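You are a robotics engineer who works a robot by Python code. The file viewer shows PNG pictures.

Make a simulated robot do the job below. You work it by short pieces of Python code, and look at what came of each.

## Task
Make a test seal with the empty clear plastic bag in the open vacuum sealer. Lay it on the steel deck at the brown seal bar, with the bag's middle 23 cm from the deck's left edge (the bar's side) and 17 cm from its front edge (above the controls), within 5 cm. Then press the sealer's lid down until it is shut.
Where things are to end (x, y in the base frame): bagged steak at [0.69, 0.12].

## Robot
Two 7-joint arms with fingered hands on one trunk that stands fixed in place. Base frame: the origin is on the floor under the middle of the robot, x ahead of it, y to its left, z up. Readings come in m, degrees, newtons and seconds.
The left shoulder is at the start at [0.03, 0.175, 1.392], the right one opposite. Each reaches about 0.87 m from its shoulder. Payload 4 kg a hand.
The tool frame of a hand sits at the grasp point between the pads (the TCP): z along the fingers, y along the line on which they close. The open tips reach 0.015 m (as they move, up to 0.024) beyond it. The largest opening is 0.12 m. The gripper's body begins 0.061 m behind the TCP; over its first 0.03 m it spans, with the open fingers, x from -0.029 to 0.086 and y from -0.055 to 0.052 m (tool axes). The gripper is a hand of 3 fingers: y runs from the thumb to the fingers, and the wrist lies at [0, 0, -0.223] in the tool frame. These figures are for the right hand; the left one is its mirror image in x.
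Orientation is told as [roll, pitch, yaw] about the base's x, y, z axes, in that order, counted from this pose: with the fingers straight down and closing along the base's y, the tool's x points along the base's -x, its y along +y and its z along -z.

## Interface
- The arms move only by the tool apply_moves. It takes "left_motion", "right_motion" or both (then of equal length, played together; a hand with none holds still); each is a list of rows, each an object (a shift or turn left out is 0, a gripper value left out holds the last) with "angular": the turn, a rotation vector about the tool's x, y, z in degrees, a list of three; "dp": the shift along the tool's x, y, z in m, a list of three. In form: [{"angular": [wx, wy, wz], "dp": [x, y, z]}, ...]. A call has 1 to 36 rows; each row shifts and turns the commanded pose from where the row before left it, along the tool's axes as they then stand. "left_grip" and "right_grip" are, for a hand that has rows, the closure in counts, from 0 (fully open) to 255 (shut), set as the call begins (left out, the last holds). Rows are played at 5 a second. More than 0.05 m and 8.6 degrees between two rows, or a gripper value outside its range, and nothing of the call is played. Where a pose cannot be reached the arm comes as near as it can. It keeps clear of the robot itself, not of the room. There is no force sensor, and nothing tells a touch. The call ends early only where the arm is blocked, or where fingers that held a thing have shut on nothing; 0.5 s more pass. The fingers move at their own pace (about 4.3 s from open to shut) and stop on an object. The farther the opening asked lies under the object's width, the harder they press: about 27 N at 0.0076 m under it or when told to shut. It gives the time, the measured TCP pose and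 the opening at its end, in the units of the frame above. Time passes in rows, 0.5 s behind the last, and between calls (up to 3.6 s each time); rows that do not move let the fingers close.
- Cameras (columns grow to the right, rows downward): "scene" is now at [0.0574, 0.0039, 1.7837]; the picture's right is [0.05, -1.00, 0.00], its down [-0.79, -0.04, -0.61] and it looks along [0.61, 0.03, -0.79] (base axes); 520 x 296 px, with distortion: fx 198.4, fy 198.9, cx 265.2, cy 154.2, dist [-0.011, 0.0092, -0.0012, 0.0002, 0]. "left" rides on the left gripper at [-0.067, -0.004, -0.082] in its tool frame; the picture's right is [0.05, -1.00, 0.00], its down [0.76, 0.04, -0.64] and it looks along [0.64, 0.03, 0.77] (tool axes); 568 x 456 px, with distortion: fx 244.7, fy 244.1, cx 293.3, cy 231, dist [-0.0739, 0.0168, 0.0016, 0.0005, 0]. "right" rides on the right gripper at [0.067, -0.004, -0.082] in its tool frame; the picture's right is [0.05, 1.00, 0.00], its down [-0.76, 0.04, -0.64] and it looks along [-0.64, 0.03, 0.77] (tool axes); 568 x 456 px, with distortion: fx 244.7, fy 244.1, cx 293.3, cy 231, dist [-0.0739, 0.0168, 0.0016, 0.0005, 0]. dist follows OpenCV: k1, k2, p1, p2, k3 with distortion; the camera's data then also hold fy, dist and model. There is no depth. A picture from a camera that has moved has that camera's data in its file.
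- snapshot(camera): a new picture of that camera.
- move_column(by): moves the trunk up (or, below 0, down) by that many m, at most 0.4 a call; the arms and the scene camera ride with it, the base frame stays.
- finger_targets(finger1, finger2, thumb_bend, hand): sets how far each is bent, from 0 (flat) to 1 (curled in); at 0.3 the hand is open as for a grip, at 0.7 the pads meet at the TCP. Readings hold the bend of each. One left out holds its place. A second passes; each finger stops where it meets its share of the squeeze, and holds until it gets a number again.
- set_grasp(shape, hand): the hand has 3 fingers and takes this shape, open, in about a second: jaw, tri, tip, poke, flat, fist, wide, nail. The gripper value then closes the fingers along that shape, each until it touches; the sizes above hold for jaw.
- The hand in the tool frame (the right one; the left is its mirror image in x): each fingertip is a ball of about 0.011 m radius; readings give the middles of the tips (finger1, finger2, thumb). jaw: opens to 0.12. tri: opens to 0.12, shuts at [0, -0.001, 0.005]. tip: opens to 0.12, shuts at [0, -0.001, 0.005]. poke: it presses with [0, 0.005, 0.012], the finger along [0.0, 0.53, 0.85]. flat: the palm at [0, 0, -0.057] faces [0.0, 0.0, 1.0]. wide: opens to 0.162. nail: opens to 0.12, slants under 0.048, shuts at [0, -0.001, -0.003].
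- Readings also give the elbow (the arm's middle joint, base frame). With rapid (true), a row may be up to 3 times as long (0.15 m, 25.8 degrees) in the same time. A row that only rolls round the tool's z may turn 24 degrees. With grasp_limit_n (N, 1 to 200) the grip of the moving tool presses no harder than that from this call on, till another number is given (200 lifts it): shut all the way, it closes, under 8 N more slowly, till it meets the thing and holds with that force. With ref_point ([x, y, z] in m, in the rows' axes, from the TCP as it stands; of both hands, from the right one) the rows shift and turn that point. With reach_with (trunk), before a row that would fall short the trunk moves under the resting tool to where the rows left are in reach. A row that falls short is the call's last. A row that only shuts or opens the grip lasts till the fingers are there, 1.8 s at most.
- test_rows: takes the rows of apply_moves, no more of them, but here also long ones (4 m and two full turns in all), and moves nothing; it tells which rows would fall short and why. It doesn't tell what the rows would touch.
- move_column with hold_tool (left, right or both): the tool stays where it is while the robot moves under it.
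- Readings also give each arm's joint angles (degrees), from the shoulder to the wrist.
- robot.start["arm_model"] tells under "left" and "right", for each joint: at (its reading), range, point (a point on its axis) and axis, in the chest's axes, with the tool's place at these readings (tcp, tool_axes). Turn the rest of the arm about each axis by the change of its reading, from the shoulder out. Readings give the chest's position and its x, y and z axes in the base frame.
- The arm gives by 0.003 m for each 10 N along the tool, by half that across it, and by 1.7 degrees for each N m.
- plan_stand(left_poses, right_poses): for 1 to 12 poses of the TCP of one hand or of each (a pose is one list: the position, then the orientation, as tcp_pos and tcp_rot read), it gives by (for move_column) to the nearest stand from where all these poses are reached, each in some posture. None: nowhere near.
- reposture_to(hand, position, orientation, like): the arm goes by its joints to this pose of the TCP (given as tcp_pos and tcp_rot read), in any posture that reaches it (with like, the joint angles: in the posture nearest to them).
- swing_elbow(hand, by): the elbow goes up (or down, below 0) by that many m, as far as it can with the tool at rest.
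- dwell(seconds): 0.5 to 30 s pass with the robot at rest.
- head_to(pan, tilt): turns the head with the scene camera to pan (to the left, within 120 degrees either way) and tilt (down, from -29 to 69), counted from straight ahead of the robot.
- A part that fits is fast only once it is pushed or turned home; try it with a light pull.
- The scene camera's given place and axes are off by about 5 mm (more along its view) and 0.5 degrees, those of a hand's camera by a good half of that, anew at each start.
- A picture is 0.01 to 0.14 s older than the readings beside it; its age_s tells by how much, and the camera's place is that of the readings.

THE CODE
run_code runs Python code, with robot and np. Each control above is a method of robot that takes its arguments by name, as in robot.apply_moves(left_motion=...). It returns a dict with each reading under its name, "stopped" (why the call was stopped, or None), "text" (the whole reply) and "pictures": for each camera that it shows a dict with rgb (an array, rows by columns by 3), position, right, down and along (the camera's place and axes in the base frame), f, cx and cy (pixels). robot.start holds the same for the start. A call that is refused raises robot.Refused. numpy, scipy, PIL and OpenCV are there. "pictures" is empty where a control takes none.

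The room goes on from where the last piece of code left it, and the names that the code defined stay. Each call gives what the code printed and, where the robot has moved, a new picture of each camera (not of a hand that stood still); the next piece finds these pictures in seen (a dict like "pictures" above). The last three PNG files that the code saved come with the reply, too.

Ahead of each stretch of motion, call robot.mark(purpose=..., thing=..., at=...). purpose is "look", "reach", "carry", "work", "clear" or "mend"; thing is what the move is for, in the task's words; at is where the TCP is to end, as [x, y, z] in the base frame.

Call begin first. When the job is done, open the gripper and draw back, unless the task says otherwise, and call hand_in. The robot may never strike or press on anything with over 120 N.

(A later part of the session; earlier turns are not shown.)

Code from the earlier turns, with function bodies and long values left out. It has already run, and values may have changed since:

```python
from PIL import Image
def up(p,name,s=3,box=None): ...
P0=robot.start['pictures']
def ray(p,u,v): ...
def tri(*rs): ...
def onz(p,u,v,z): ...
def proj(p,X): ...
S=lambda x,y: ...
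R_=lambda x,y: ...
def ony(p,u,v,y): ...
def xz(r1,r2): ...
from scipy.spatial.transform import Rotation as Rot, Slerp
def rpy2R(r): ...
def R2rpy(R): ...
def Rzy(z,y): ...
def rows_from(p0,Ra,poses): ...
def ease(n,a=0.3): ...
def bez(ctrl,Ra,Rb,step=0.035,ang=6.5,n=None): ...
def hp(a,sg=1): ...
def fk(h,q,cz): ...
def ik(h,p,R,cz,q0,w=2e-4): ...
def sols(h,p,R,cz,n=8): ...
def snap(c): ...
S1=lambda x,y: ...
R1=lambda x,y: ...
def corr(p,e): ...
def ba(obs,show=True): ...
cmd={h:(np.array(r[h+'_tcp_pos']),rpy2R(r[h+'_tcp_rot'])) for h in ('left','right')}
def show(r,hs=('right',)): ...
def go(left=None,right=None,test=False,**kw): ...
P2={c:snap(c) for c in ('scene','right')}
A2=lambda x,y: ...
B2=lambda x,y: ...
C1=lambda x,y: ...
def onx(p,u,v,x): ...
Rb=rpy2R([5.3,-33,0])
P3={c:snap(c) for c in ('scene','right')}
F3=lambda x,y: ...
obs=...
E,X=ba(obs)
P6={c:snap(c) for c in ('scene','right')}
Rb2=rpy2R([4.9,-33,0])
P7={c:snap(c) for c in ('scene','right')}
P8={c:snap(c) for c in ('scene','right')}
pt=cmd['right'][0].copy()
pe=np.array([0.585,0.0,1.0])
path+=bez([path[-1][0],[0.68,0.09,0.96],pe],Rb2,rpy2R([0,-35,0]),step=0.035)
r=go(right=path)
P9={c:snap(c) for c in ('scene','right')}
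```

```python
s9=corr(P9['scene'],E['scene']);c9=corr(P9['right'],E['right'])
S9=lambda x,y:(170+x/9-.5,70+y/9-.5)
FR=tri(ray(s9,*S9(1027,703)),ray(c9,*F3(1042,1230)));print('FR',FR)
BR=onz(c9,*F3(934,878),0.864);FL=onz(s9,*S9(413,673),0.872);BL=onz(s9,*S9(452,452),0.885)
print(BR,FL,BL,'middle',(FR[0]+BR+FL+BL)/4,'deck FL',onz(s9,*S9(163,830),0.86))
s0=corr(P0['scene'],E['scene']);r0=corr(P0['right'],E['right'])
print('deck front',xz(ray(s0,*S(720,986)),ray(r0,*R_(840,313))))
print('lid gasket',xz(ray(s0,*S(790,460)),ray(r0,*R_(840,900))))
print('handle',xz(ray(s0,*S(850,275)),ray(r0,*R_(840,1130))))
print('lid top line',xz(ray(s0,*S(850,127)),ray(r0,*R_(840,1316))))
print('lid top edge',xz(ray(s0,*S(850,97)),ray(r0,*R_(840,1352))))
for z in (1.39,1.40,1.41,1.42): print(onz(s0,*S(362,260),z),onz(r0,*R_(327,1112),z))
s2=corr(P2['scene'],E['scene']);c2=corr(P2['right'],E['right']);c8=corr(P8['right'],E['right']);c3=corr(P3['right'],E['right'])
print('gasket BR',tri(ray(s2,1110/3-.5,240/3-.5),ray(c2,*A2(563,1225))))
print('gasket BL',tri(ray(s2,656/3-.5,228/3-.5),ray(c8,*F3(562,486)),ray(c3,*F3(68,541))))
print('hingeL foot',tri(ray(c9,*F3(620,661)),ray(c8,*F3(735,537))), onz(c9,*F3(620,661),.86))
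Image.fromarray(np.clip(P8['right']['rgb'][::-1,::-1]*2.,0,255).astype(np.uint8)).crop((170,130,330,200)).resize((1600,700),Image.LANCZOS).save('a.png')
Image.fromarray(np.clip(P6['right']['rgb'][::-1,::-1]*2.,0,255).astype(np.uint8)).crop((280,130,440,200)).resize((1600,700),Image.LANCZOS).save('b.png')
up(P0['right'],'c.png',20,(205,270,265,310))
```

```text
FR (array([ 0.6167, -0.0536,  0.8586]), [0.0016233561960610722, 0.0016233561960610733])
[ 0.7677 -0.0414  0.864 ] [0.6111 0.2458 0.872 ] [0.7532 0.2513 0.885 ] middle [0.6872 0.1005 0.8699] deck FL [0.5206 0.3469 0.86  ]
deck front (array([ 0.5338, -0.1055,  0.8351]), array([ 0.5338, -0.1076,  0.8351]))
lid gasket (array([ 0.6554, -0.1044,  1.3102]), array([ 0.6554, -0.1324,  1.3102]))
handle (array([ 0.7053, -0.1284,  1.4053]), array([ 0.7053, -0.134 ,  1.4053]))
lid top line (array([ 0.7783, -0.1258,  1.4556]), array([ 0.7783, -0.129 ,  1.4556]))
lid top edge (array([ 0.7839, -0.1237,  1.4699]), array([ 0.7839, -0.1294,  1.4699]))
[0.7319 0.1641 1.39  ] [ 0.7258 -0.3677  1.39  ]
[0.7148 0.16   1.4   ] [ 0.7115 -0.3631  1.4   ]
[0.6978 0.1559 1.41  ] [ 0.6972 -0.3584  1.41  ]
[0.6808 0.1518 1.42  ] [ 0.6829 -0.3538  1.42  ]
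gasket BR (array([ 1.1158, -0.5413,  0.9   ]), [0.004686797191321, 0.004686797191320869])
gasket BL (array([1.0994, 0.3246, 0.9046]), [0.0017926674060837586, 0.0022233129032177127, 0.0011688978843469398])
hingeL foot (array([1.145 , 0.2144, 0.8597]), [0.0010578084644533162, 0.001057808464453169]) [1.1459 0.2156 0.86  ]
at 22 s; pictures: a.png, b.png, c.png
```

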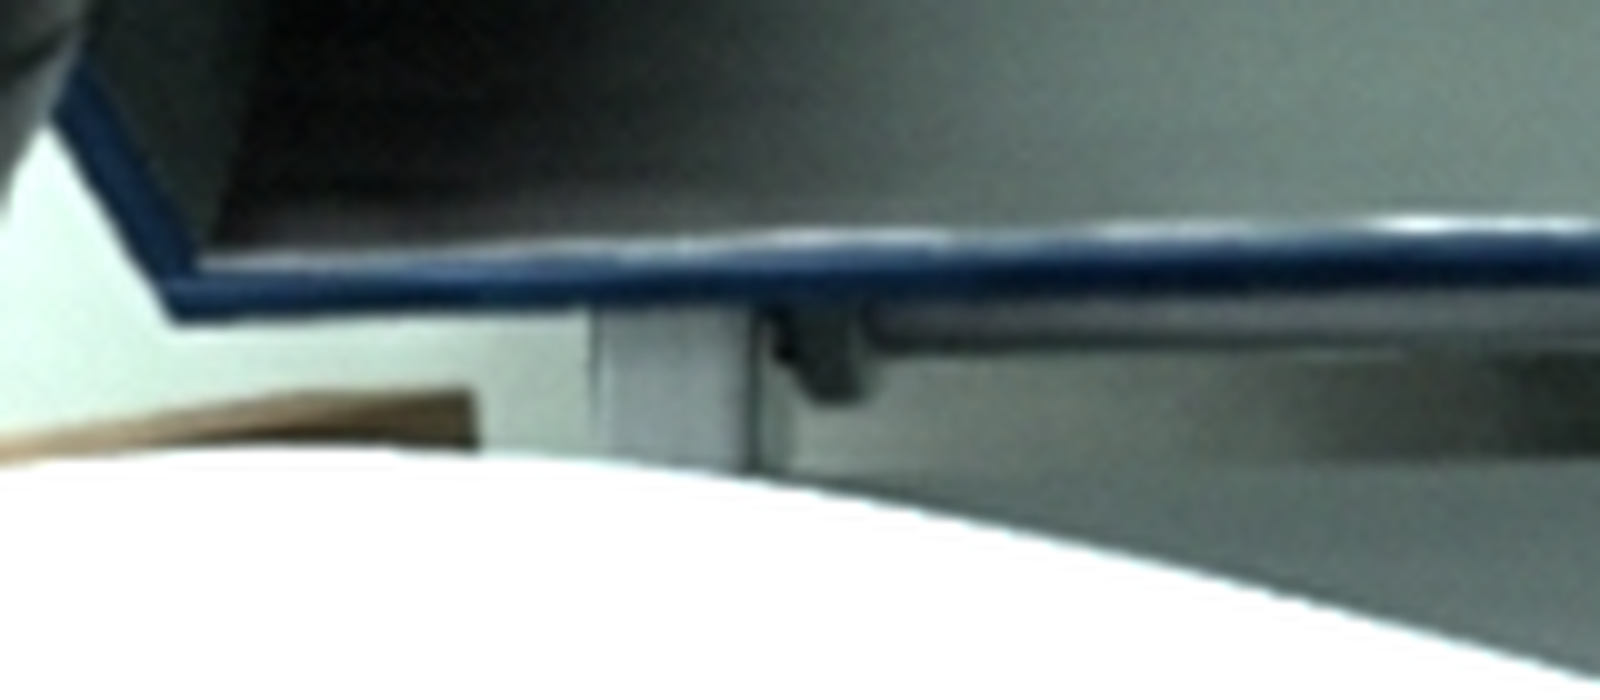

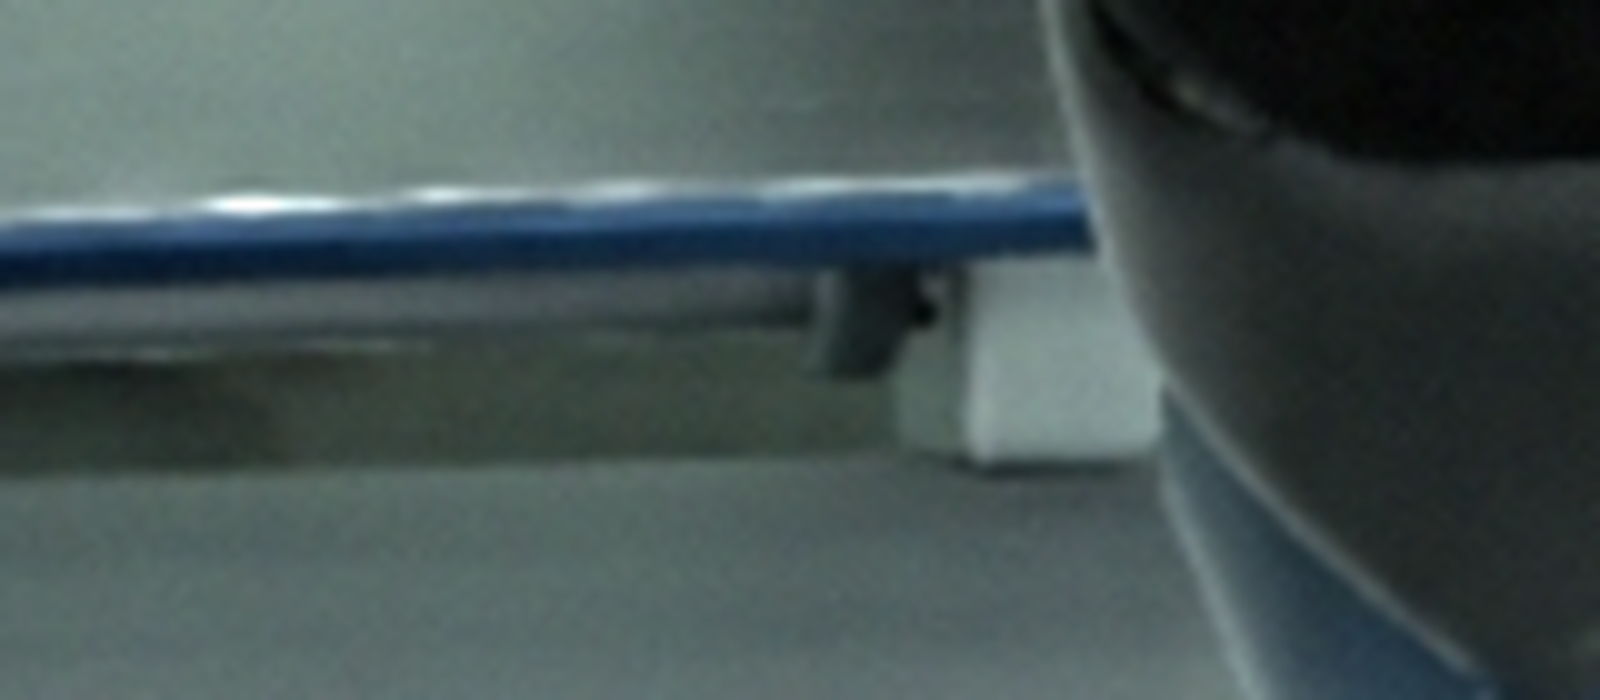

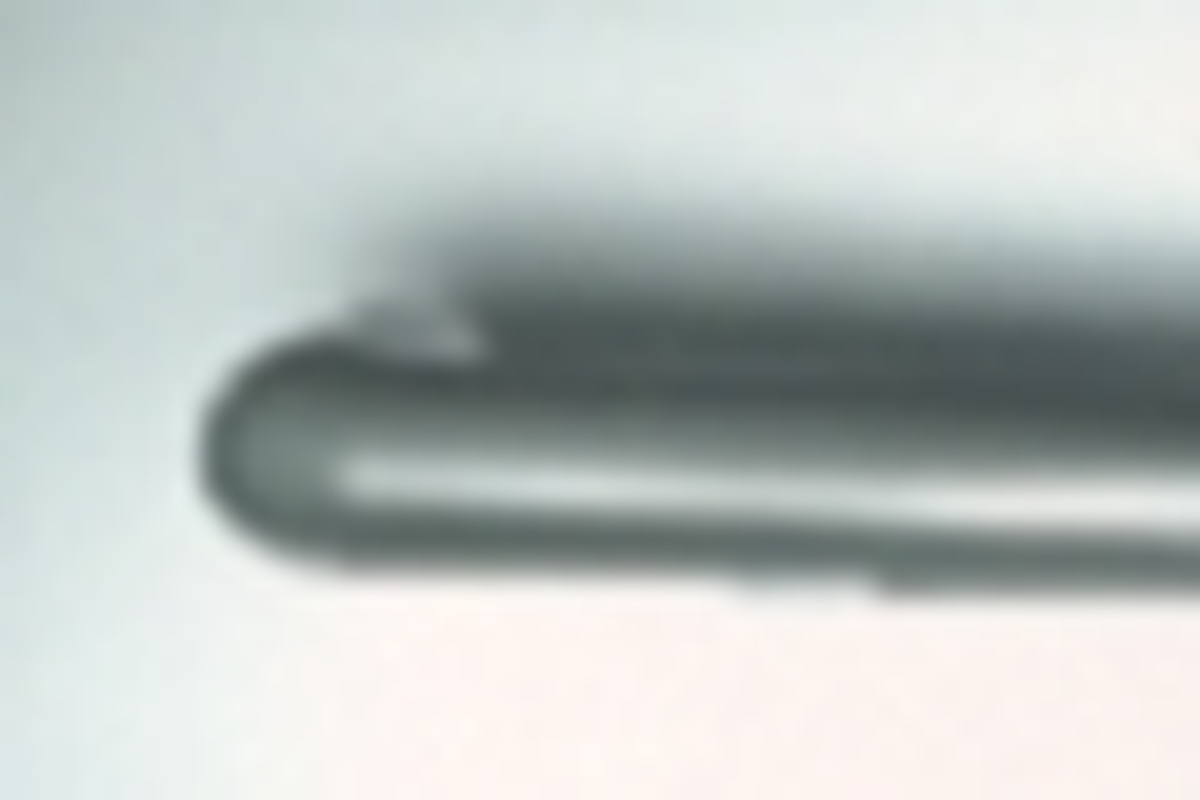

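```python
def RH(a):
    a=np.radians(a);return Rzy([np.cos(a),0,-np.sin(a)],[np.sin(a),0,np.cos(a)])
yh=-0.21
H=np.array([0.707,yh,1.404]);HG=np.array([1.163,yh,0.902])
def hpos(d): return HG+Rot.from_euler('y',-d,degrees=True).apply(H-HG)
print(hpos(42))
pre=H-RH(27)[:,2]*0.085
path=bez([cmd['right'][0],[0.53,yh-0.03,1.12],[0.53,yh,1.47],pre],cmd['right'][1],RH(27),step=0.042,ang=7.5)
rest=[(H,RH(27))]+[(hpos(d),RH(27)) for d in np.linspace(6,43,7)]
go(right=path+rest,test=True)
q=np.array(r['right_joint angles'])
for p,R in path+[(H,RH(27))]+[(hpos(d),RH(27)) for d in np.linspace(2,43,14)]:
    q,e=ik('right',p,R,1.141,q);pts=fk('right',q,1.141)[2];print(p.round(3),q.round(0),round(e,4),pts[3].round(2),pts[5].round(2))
```

```text
[ 0.4882 -0.21    0.9699]
26 right hand would fall short: row 26 (row 26: joint 5 at its end (1 is at the shoulder); short by 0.021 m and 0.0 degrees; another posture of the arm reaches the last pose; with reach_with the robot looks for a place from which the rows are in reach)
right fingertips at the last pose, as now bent (base frame): [[0.524, -0.197, 1.019], [0.524, -0.227, 1.018], [0.458, -0.212, 0.892]]
[ 0.583 -0.008  1.004] [-39.  46. -23. 102. -60.  16. -13.] 0.0 [ 0.24 -0.1   1.39] [ 0.45 -0.01  1.19]
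[ 0.58  -0.023  1.013] [-40.  44. -26. 105. -61.  13. -11.] 0.0001 [ 0.23 -0.11  1.4 ] [ 0.45 -0.03  1.19]
[ 0.575 -0.043  1.026] [-41.  40. -29. 108. -61.  10.  -8.] 0.0001 [ 0.22 -0.12  1.41] [ 0.44 -0.05  1.2 ]
[ 0.569 -0.067  1.045] [-42.  36. -33. 112. -61.   7.  -6.] 0.0001 [ 0.21 -0.14  1.42] [ 0.43 -0.08  1.22]
[ 0.563 -0.095  1.072] [-41.  30. -34. 115. -60.   6.  -5.] 0.0 [ 0.19 -0.16  1.44] [ 0.42 -0.11  1.24]
[ 0.558 -0.12   1.102] [-39.  23. -33. 116. -58.   8.  -6.] 0.0001 [ 0.16 -0.2   1.45] [ 0.41 -0.14  1.27]
[ 0.553 -0.141  1.135] [-35.  16. -29. 117. -53.  10.  -8.] 0.0002 [ 0.14 -0.23  1.45] [ 0.4  -0.16  1.29]
[ 0.55  -0.159  1.17 ] [-33.  11. -26. 116. -47.  13. -11.] 0.0002 [ 0.12 -0.25  1.46] [ 0.39 -0.18  1.32]
[ 0.549 -0.174  1.207] [-31.   7. -25. 114. -41.  16. -13.] 0.0001 [ 0.1  -0.26  1.46] [ 0.38 -0.2   1.35]
[ 0.548 -0.187  1.244] [-32.   3. -24. 111. -37.  20. -13.] 0.0001 [ 0.08 -0.27  1.46] [ 0.38 -0.21  1.38]
[ 0.55  -0.196  1.283] [-32.   1. -24. 107. -35.  23. -10.] 0.0 [ 0.07 -0.28  1.46] [ 0.37 -0.22  1.42]
[ 0.554 -0.204  1.322] [-33.   1. -23. 102. -34.  27.  -6.] 0.0 [ 0.07 -0.28  1.46] [ 0.37 -0.22  1.45]
[ 0.561 -0.208  1.36 ] [-34.   1. -23.  95. -32.  31.  -1.] 0.0 [ 0.07 -0.28  1.46] [ 0.37 -0.22  1.48]
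[ 0.572 -0.211  1.398] [-34.   3. -22.  88. -31.  35.   3.] 0.0 [ 0.08 -0.27  1.46] [ 0.38 -0.22  1.51]
[ 0.587 -0.211  1.425] [-34.   6. -22.  80. -29.  38.   6.] 0.0001 [ 0.1  -0.26  1.46] [ 0.39 -0.22  1.53]
[ 0.605 -0.211  1.441] [-33.  10. -22.  74. -26.  39.   8.] 0.0001 [ 0.11 -0.25  1.46] [ 0.41 -0.21  1.55]
[ 0.622 -0.21   1.444] [-32.  14. -23.  70. -25.  39.   9.] 0.0 [ 0.13 -0.24  1.45] [ 0.42 -0.21  1.55]
[ 0.631 -0.21   1.443] [-31.  15. -23.  68. -24.  38.  11.] 0.0 [ 0.14 -0.24  1.45] [ 0.43 -0.21  1.54]
[ 0.707 -0.21   1.404] [-20.  29. -18.  54. -16.  37.   5.] 0.0002 [ 0.21 -0.22  1.42] [ 0.51 -0.21  1.51]
[ 0.69  -0.21   1.388] [-23.  24. -20.  65. -19.  31.   8.] 0.0001 [ 0.19 -0.22  1.43] [ 0.49 -0.21  1.49]
[ 0.664 -0.21   1.361] [-28.  19. -24.  78. -24.  24.  13.] 0.0002 [ 0.16 -0.23  1.45] [ 0.47 -0.21  1.46]
[ 0.639 -0.21   1.333] [-34.  14. -31.  89. -32.  18.  21.] 0.0003 [ 0.13 -0.24  1.45] [ 0.44 -0.21  1.43]
[ 0.616 -0.21   1.303] [-44.  12. -42.  99. -42.  12.  32.] 0.0005 [ 0.11 -0.24  1.46] [ 0.42 -0.21  1.4 ]
[ 0.595 -0.21   1.273] [-63.  14. -64. 108. -45.   4.  38.] 0.0007 [ 0.1  -0.22  1.47] [ 0.4  -0.21  1.37]
[ 0.576 -0.21   1.241] [-73.  18. -79. 115. -41.  -5.  37.] 0.0003 [ 0.1  -0.19  1.47] [ 0.38 -0.21  1.34]
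[ 0.558 -0.21   1.208] [-75.  23. -84. 122. -38. -14.  36.] 0.0001 [ 0.1  -0.17  1.47] [ 0.36 -0.21  1.31]
[ 0.542 -0.21   1.174] [-74.  28. -85. 129. -34. -22.  35.] 0.0001 [ 0.11 -0.14  1.46] [ 0.34 -0.21  1.28]
[ 0.528 -0.21   1.14 ] [-69.  32. -83. 134. -30. -31.  33.] 0.0001 [ 0.13 -0.12  1.46] [ 0.33 -0.21  1.24]
[ 0.516 -0.21   1.104] [-64.  37. -79. 138. -27. -40.  32.] 0.0001 [ 0.15 -0.11  1.44] [ 0.32 -0.21  1.21]
[ 0.506 -0.21   1.068] [-58.  43. -74. 141. -23. -49.  31.] 0.0001 [ 0.18 -0.09  1.43] [ 0.31 -0.21  1.17]
[ 0.497 -0.21   1.032] [-51.  49. -69. 143. -20. -58.  31.] 0.0001 [ 0.22 -0.08  1.4 ] [ 0.3  -0.21  1.13]
[ 0.491 -0.21   0.995] [-45.  56. -64. 144. -16. -65.  31.] 0.0001 [ 0.25 -0.07  1.37] [ 0.29 -0.21  1.1 ]
[ 0.487 -0.21   0.958] [-40.  62. -58. 143. -11. -72.  31.] 0.0001 [ 0.28 -0.06  1.33] [ 0.29 -0.21  1.06]
at 22 s; pictures: scene
```

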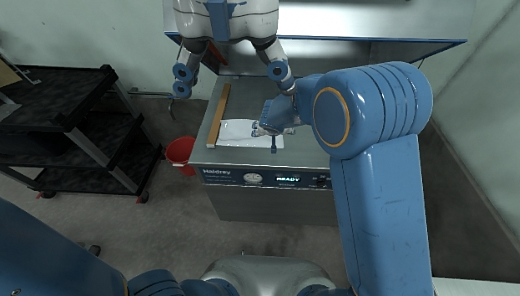

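```python
for yh in (-0.12,-0.16,-0.21,-0.30):
  for ae in (27,35,45):
    H=np.array([0.707,yh,1.404]);HG=np.array([1.163,yh,0.902])
    pre=H-RH(27)[:,2]*0.085
    path=bez([cmd['right'][0],[0.53,yh-0.04,1.12],[0.53,yh,1.47],pre],cmd['right'][1],RH(27),step=0.042,ang=7.5)
    rest=[(H,RH(27))]+[(hpos(d),RH(27+(ae-27)*d/44)) for d in np.linspace(3,44,15)]
    print(yh,ae,end=' ');go(right=path+rest,test=True)
```

```text
-0.12 27 32 every row is in reach
right fingertips at the last pose, as now bent (base frame): [[0.524, -0.107, 1.007], [0.523, -0.137, 1.006], [0.457, -0.122, 0.881]]
-0.12 35 32 every row is in reach
right fingertips at the last pose, as now bent (base frame): [[0.532, -0.107, 1.002], [0.531, -0.137, 1.001], [0.448, -0.122, 0.886]]
-0.12 45 32 every row is in reach
right fingertips at the last pose, as now bent (base frame): [[0.541, -0.107, 0.993], [0.54, -0.137, 0.992], [0.438, -0.122, 0.893]]
-0.16 27 33 every row is in reach
right fingertips at the last pose, as now bent (base frame): [[0.524, -0.147, 1.007], [0.524, -0.177, 1.006], [0.458, -0.162, 0.88]]
-0.16 35 33 every row is in reach
right fingertips at the last pose, as now bent (base frame): [[0.532, -0.147, 1.001], [0.532, -0.177, 1.001], [0.449, -0.162, 0.885]]
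-0.16 45 33 every row is in reach
right fingertips at the last pose, as now bent (base frame): [[0.541, -0.147, 0.993], [0.54, -0.177, 0.992], [0.439, -0.162, 0.893]]
-0.21 27 34 right hand would fall short: row 34 (row 34: joint 5 at its end (1 is at the shoulder); short by 0.031 m and 0.0 degrees; another posture of the arm reaches the last pose; with reach_with the robot looks for a place from which the rows are in reach)
right fingertips at the last pose, as now bent (base frame): [[0.524, -0.197, 1.007], [0.523, -0.227, 1.006], [0.457, -0.212, 0.881]]
-0.21 35 34 every row is in reach
right fingertips at the last pose, as now bent (base frame): [[0.532, -0.197, 1.002], [0.531, -0.227, 1.001], [0.448, -0.212, 0.886]]
-0.21 45 34 every row is in reach
right fingertips at the last pose, as now bent (base frame): [[0.541, -0.197, 0.993], [0.54, -0.227, 0.992], [0.438, -0.212, 0.893]]
-0.3 27 35 every row is in reach
right fingertips at the last pose, as now bent (base frame): [[0.523, -0.287, 1.007], [0.523, -0.317, 1.007], [0.457, -0.302, 0.881]]
-0.3 35 35 every row is in reach
right fingertips at the last pose, as now bent (base frame): [[0.532, -0.287, 1.002], [0.531, -0.317, 1.001], [0.448, -0.302, 0.886]]
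-0.3 45 35 every row is in reach
right fingertips at the last pose, as now bent (base frame): [[0.54, -0.287, 0.993], [0.54, -0.317, 0.993], [0.438, -0.302, 0.894]]
at 22 s; pictures: scene
```

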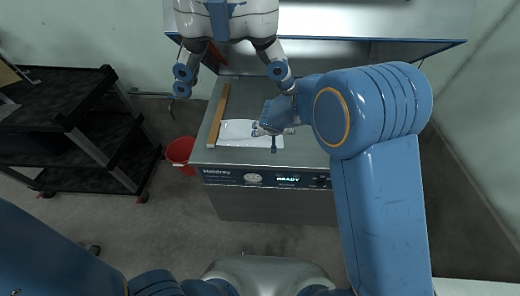

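```python
yh=-0.28
H=np.array([0.707,yh,1.404]);HG=np.array([1.163,yh,0.902])
pre=H-RH(27)[:,2]*0.075
path=bez([cmd['right'][0],[0.53,yh+0.03,1.12],[0.53,yh,1.47],pre],cmd['right'][1],RH(27),step=0.042,ang=7.5)
rest=[(H,RH(27))]+[(hpos(d),RH(27+3*d/44)) for d in np.linspace(3,44,14)]
t=robot.test_rows(right_motion=rows_from(*cmd['right'],path+rest))['text'];print(t)
if 'every row' in t:
    robot.mark(purpose='reach',thing="sealer's lid handle",at=pre.tolist())
    r=go(right=path,right_grip=105)
    P10={c:snap(c) for c in ('scene','right')}
    up(P10['right'],'a.png',3)
```

```text
every row is in reach
right fingertips at the last pose, as now bent (base frame): [[0.527, -0.267, 1.006], [0.526, -0.297, 1.005], [0.453, -0.282, 0.883]]
stopped None clock 26.2 chest [-0.0008, 0.0001, 1.1404]
right pos [0.6407, -0.2821, 1.4384] rot [63.0, -0.2, -90.0] | cmd [ 0.6402 -0.28    1.438 ] [ 63.   0. -90.] err [ 0.0005 -0.0021  0.0004]
  gap 0.0706 [0.47, 0.47, 0.47] [[0.015, 0.0463, 0.0056], [-0.0151, 0.0466, 0.0054], [-0.0006, -0.0471, 0.0035]] q [-14.8, 15.2, -13.7, 63.2, -14.1, 39.1, -3.1] elbow [0.1487, -0.2601, 1.4409]
at 26 s; pictures: scene, right, a.png
```

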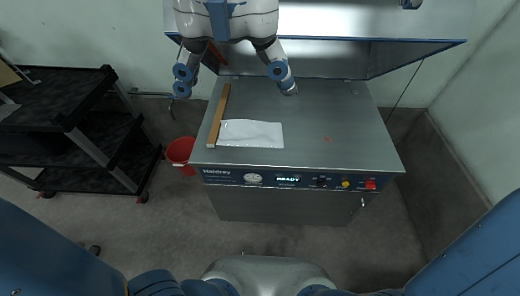

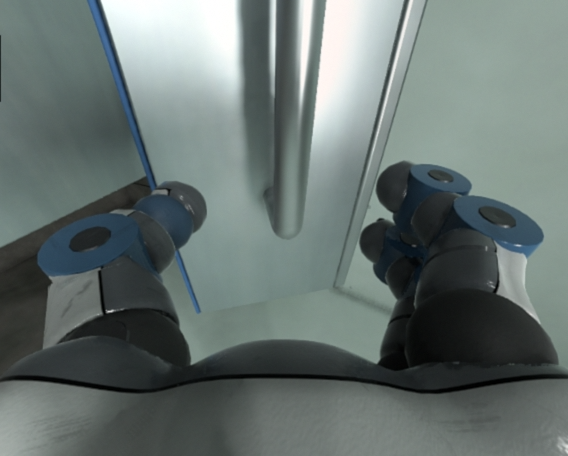

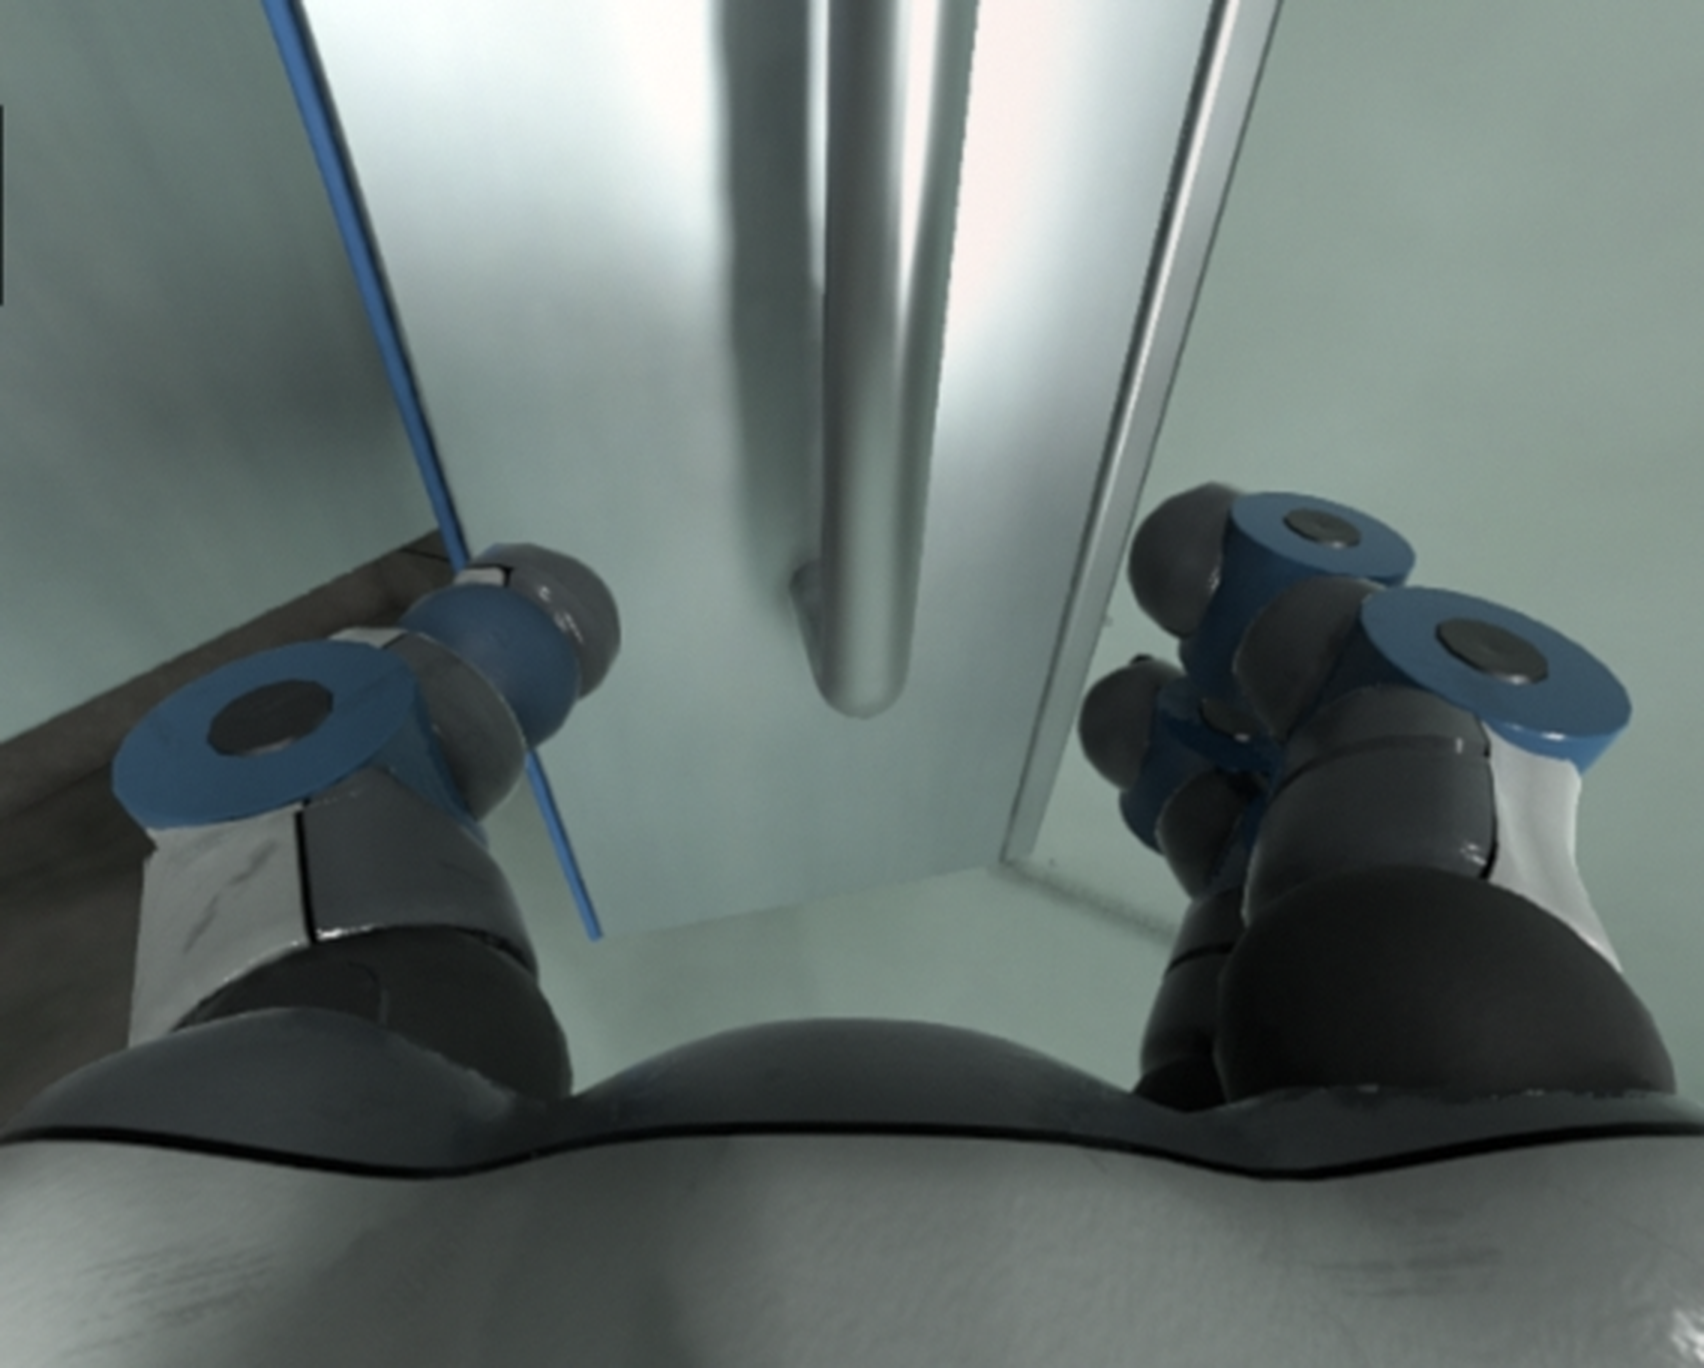

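```python
T=lambda x,y:(x/3-.5,y/3-.5);C0=lambda x,y:(205+x/20-.5,270+y/20-.5)
obs+=[('hend','right',P10['right'],T(863,673)),('hend','right',P0['right'],C0(322,450)),('gasR','right',P10['right'],T(597,939)),
('post','right',P10['right'],T(818,588),1.5),('post','right',P0['right'],C0(415,365),1.)]
E,X=ba(obs,False);print(E,X['hend'],X['post'],X['gasR'],X['gasL'])
c10=corr(P10['right'],E['right']);r0=corr(P0['right'],E['right']);s0=corr(P0['scene'],E['scene'])
a=ray(c10,*T(826,200))[1];b=ray(c10,*T(957,200))[1]
an=lambda d:np.arctan2(d[2],d[0])
D=np.linalg.norm((X['hend']-c10['position'])[[0,2]]);print('dia',2*D*np.sin(abs(an(a)-an(b))/2),np.degrees((an(a)+an(b))/2),np.degrees(an(X['hend']-c10['position'])))
print('top corner',ony(c10,*T(1002,862),X['gasR'][1]))
up(P10['scene'],'a.png',9,(170,70,340,190))
```

```text
{'scene': array([-0.0018,  0.0027, -0.0022,  0.0012, -0.0033,  0.0001]), 'right': array([-0.0085,  0.0045,  0.0048,  0.0024,  0.0035,  0.0046]), 'left': array([ 0., -0.,  0.,  0., -0., -0.])} [ 0.7108 -0.3462  1.4047] [ 0.7421 -0.3466  1.3714] [ 0.6773 -0.5283  1.2912] [0.6789 0.3301 1.2936]
dia 0.023989639279541168 -25.760415695865074 -26.002196349590992
top corner [ 0.8118 -0.5283  1.4414]
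at 26 s; pictures: a.png
```

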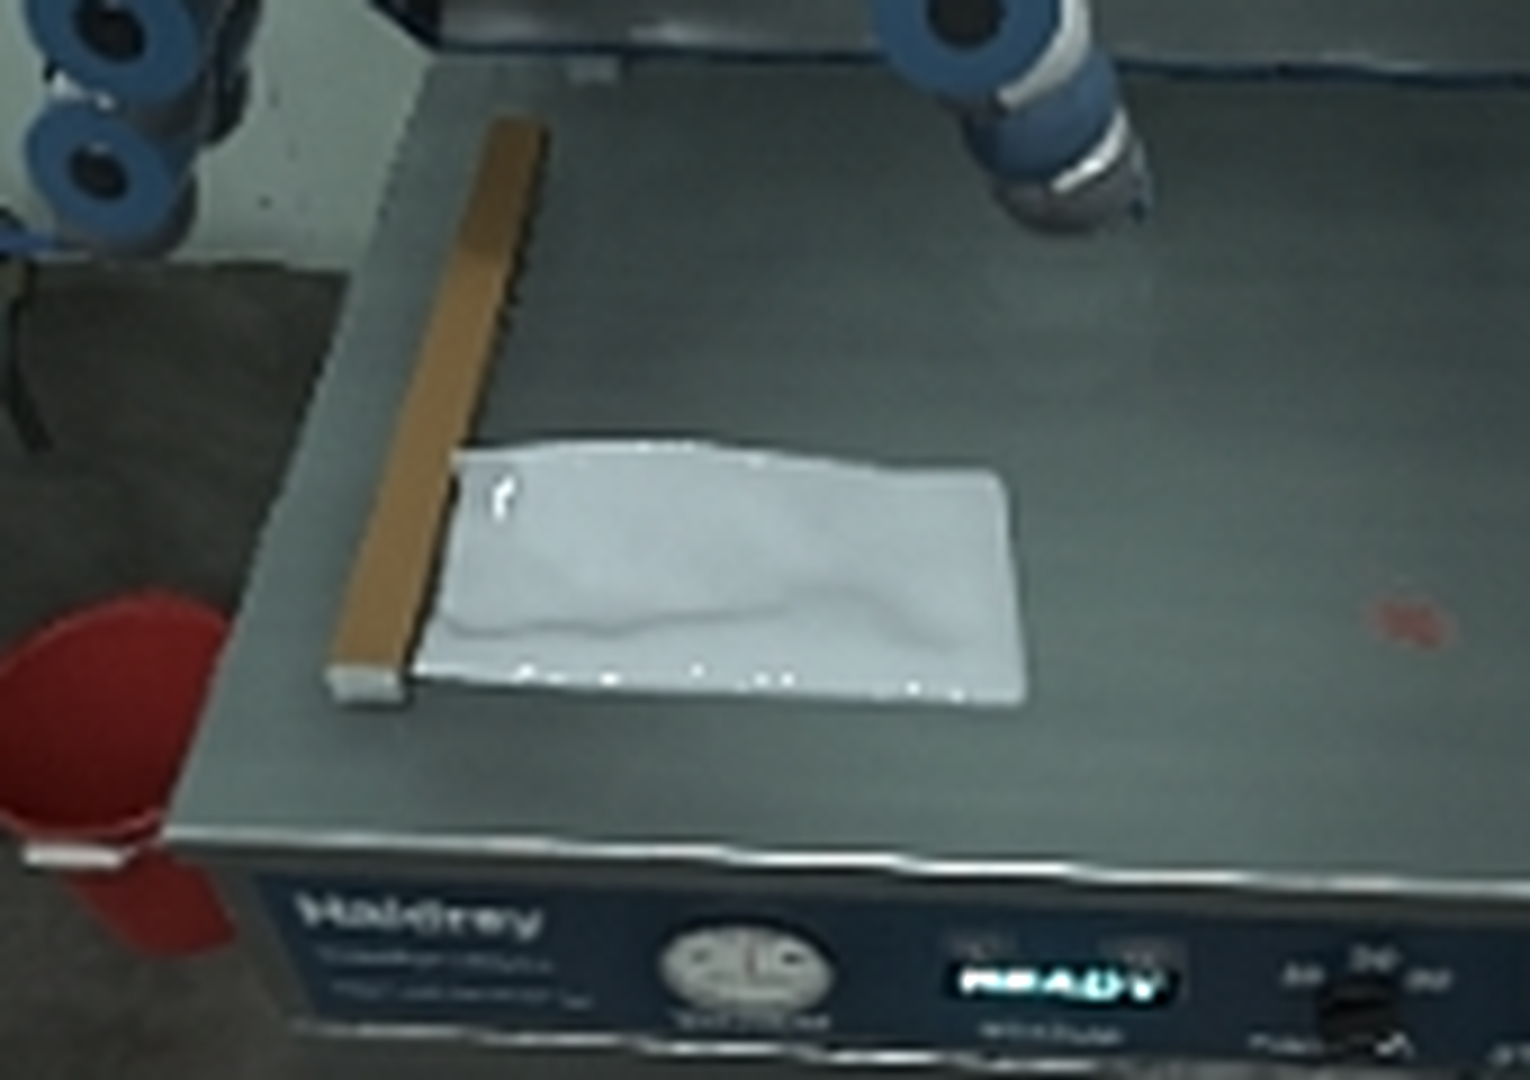

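```python
H=np.array([0.7108,yh,1.4047]);HG=np.array([1.165,yh,0.902]);print(hpos(42))
g=H+RH(27)[:,2]*0.005
robot.mark(purpose='reach',thing="sealer's lid handle",at=g.tolist())
path=bez([cmd['right'][0],g],RH(27),RH(27),step=0.025)
r=go(right=path,right_grip=160)
r=go(right=[(g,RH(27))],right_grip=255)
P11={c:snap(c) for c in ('scene','right')}
up(P11['right'],'a.png',2)
```

```text
[ 0.4911 -0.28    0.9717]
stopped None clock 27.6 chest [-0.0007, 0.0001, 1.1404]
right pos [0.7148, -0.2794, 1.4028] rot [62.9, -0.3, -89.9] | cmd [ 0.7153 -0.28    1.4024] [ 63.   0. -90.] err [-0.0005  0.0006  0.0004]
  gap 0.0446 [0.55, 0.55, 0.55] [[0.0156, 0.0332, 0.0046], [-0.0146, 0.0331, 0.0046], [-0.0005, -0.0337, 0.0025]] q [-8.1, 30.4, -11.0, 46.2, -8.2, 40.3, -7.5] elbow [0.2281, -0.2463, 1.4014]
stopped None clock 29.9 chest [0.0033, -0.0009, 1.1419]
right pos [0.7215, -0.2812, 1.3991] rot [62.7, -0.2, -89.9] | cmd [ 0.7153 -0.28    1.4024] [ 63.   0. -90.] err [ 0.0062 -0.0012 -0.0033]
  gap 0.0072 [0.75, 0.75, 0.67] [[0.015, 0.0071, 0.0046], [-0.0149, 0.007, 0.005], [0.0001, -0.0137, -0.0006]] q [-8.0, 31.0, -10.9, 45.4, -8.1, 40.4, -7.6] elbow [0.2312, -0.2465, 1.399]
at 30 s; pictures: scene, right, left, a.png
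```

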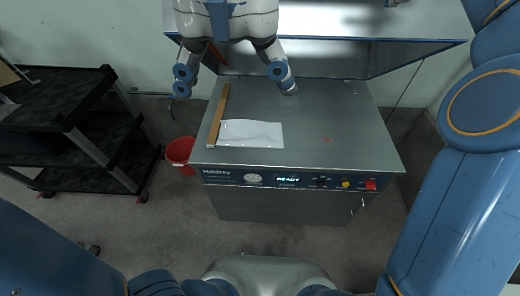

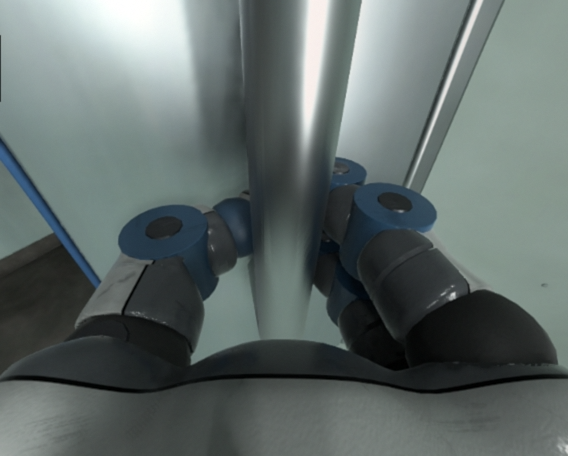

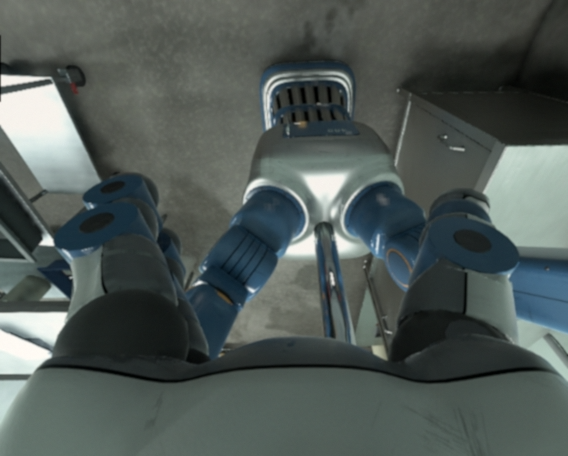

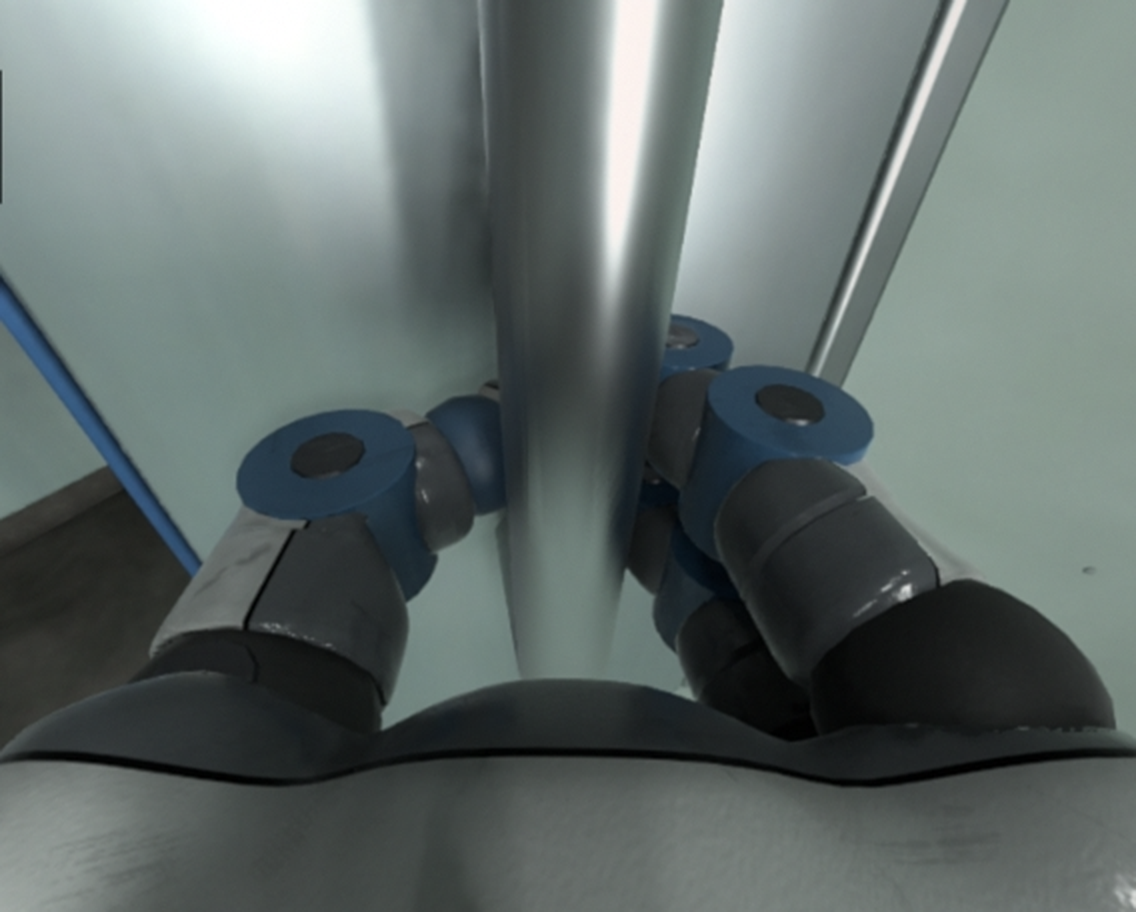

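```python
c11=corr(P11['right'],E['right'])
T2=lambda x,y:(x/2-.5,y/2-.5)
a=ray(c11,*T2(484,100))[1];b=ray(c11,*T2(706,100))[1]
D=0.012/np.sin(abs(an(a)-an(b))/2);m=(an(a)+an(b))/2
Hn=c11['position']+D*np.array([np.cos(m),0,np.sin(m)]);Hn[1]=yh
Rm=rpy2R(r['right_tcp_rot'])
print(Hn,'in tool',Rm.T@(Hn-np.array(r['right_tcp_pos'])),'radius',np.linalg.norm(Hn-HG),np.linalg.norm(H-HG))
def lidpose(d,off=0.021):
    R=RH(27+3*d/42);return hpos(d)+R[:,2]*off,R
arc=[lidpose(0.3+u*29.7) for u in ease(20)]
print(arc[0][0]);go(right=arc+[lidpose(d) for d in (33,36,39,42,44)],test=True)
```

```text
[ 0.709 -0.28   1.407] in tool [ 0.0012  0.0013 -0.0147] radius 0.6803809567528049 0.677499025829558
[ 0.723  -0.28    1.3892]
25 every row is in reach
right fingertips at the last pose, as now bent (base frame): [[0.514, -0.267, 0.942], [0.515, -0.297, 0.941], [0.501, -0.282, 0.927]]
at 30 s; pictures: scene
```

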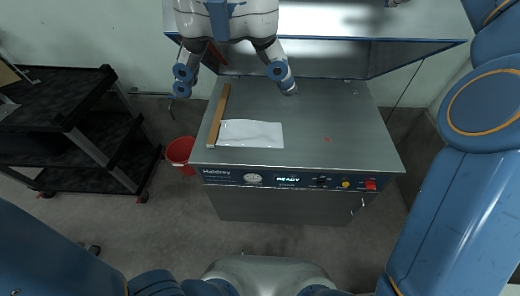

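```python
arc=[lidpose(u*28,0.015) for u in ease(19)]
robot.mark(purpose='work',thing="sealer's lid",at=lidpose(42,0.015)[0].tolist())
r=go(right=arc)
P12={c:snap(c) for c in ('scene','right')}
up(P12['scene'],'a.png',3)
up(P12['right'],'b.png',2)
```

```text
stopped None clock 34.1 chest [0.003, 0.001, 1.142]
right pos [0.5493, -0.2806, 1.1309] rot [61.6, -0.2, -89.8] | cmd [ 0.5411 -0.28    1.1254] [ 61.   0. -90.] err [ 0.0082 -0.0006  0.0055]
  gap 0.0053 [0.75, 0.75, 0.88] [[0.0149, 0.0035, 0.0042], [-0.0158, 0.0046, 0.0036], [0.0001, -0.007, -0.0037]] q [-32.0, 13.2, -48.3, 126.7, -24.6, -22.0, 6.9] elbow [0.1288, -0.2541, 1.4527]
at 34 s; pictures: scene, right, a.png, b.png
```

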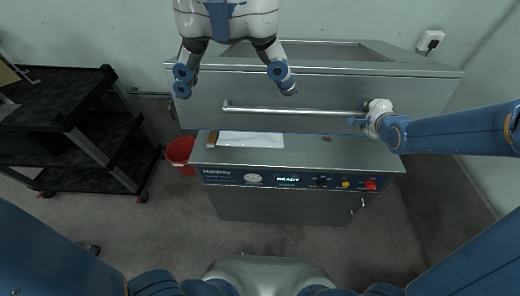

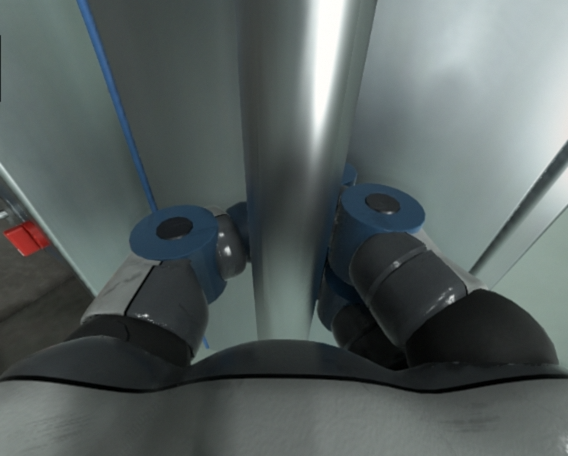

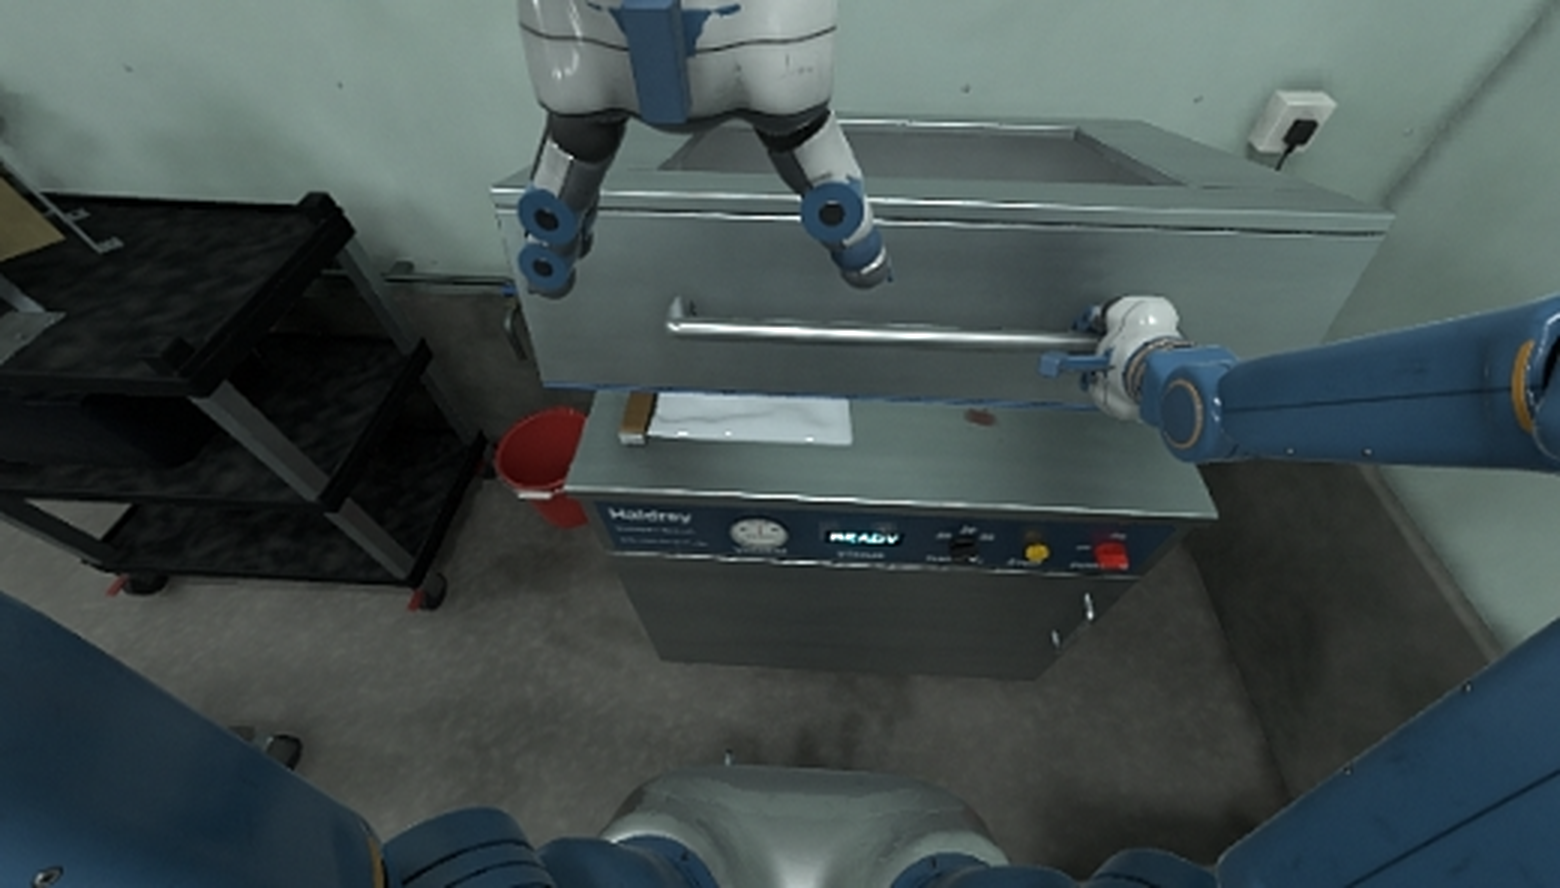

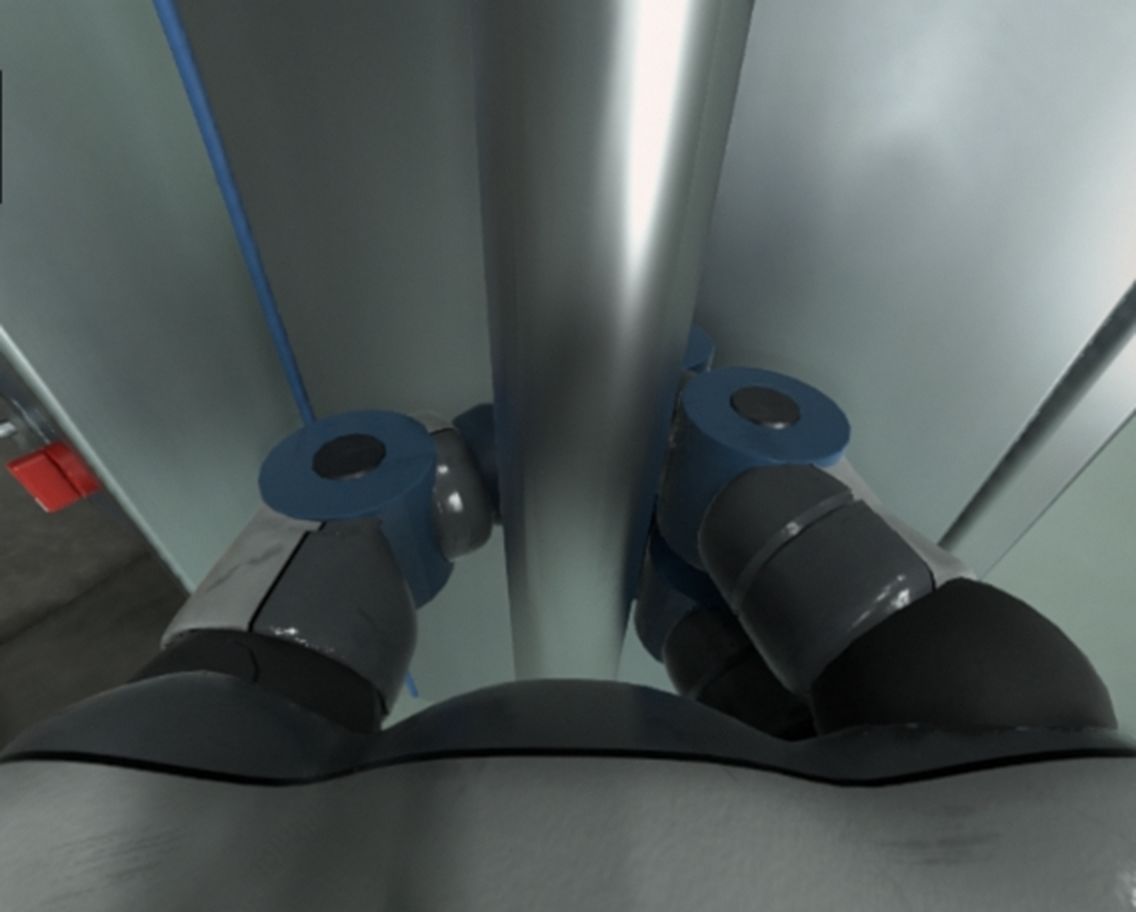

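```python
def handle_from(P,u1,u2,v):
    c=corr(P['right'],E['right']);a=ray(c,*T2(u1,v))[1];b=ray(c,*T2(u2,v))[1]
    D=0.012/np.sin(abs(an(a)-an(b))/2);m=(an(a)+an(b))/2
    Hn=c['position']+D*np.array([np.cos(m),0,np.sin(m)]);Hn[1]=yh;return Hn
H2=handle_from(P12,477,733,100)
Rm=rpy2R(r['right_tcp_rot'])
print(H2,'in tool',Rm.T@(H2-np.array(r['right_tcp_pos'])),'radius',np.linalg.norm(H2-HG),'turned',np.degrees(an(H2-HG)-an(Hn-HG)))
s12=corr(P12['scene'],E['scene']);c12=corr(P12['right'],E['right'])
print('gasket L',ony(s12,*T(543,386),0.33),'gasket R',ony(c12,*T2(415,696),-0.53))
print('gasket xz',xz(ray(s12,*T(980,402)),ray(c12,*T2(238,200))))
print('deck edge',onz(c12,*T2(100,467),0.86))
G0=np.array([0.678,yh,1.292])
for d in (27,27.5,28,41,42,43):print(d,HG+Rot.from_euler('y',-d,degrees=True).apply(G0-HG))
```

```text
[ 0.5286 -0.28    1.1435] in tool [ 0.0006  0.0013 -0.0242] radius 0.6806930800934521 turned 27.133836762634438
gasket L [0.5531 0.33   1.0283] gasket R [ 0.5533 -0.53    1.0261]
gasket xz (array([ 0.5543, -0.1878,  1.0288]), array([ 0.5543, -0.2479,  1.0288]))
deck edge [ 0.5238 -0.3928  0.86  ]
27 [ 0.554  -0.28    1.0284]
27.5 [ 0.5529 -0.28    1.0231]
28 [ 0.5519 -0.28    1.0177]
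41 [ 0.5416 -0.28    0.8768]
42 [ 0.5421 -0.28    0.866 ]
43 [ 0.5429 -0.28    0.8551]
at 34 s; pictures: none, as the robot has not moved
```

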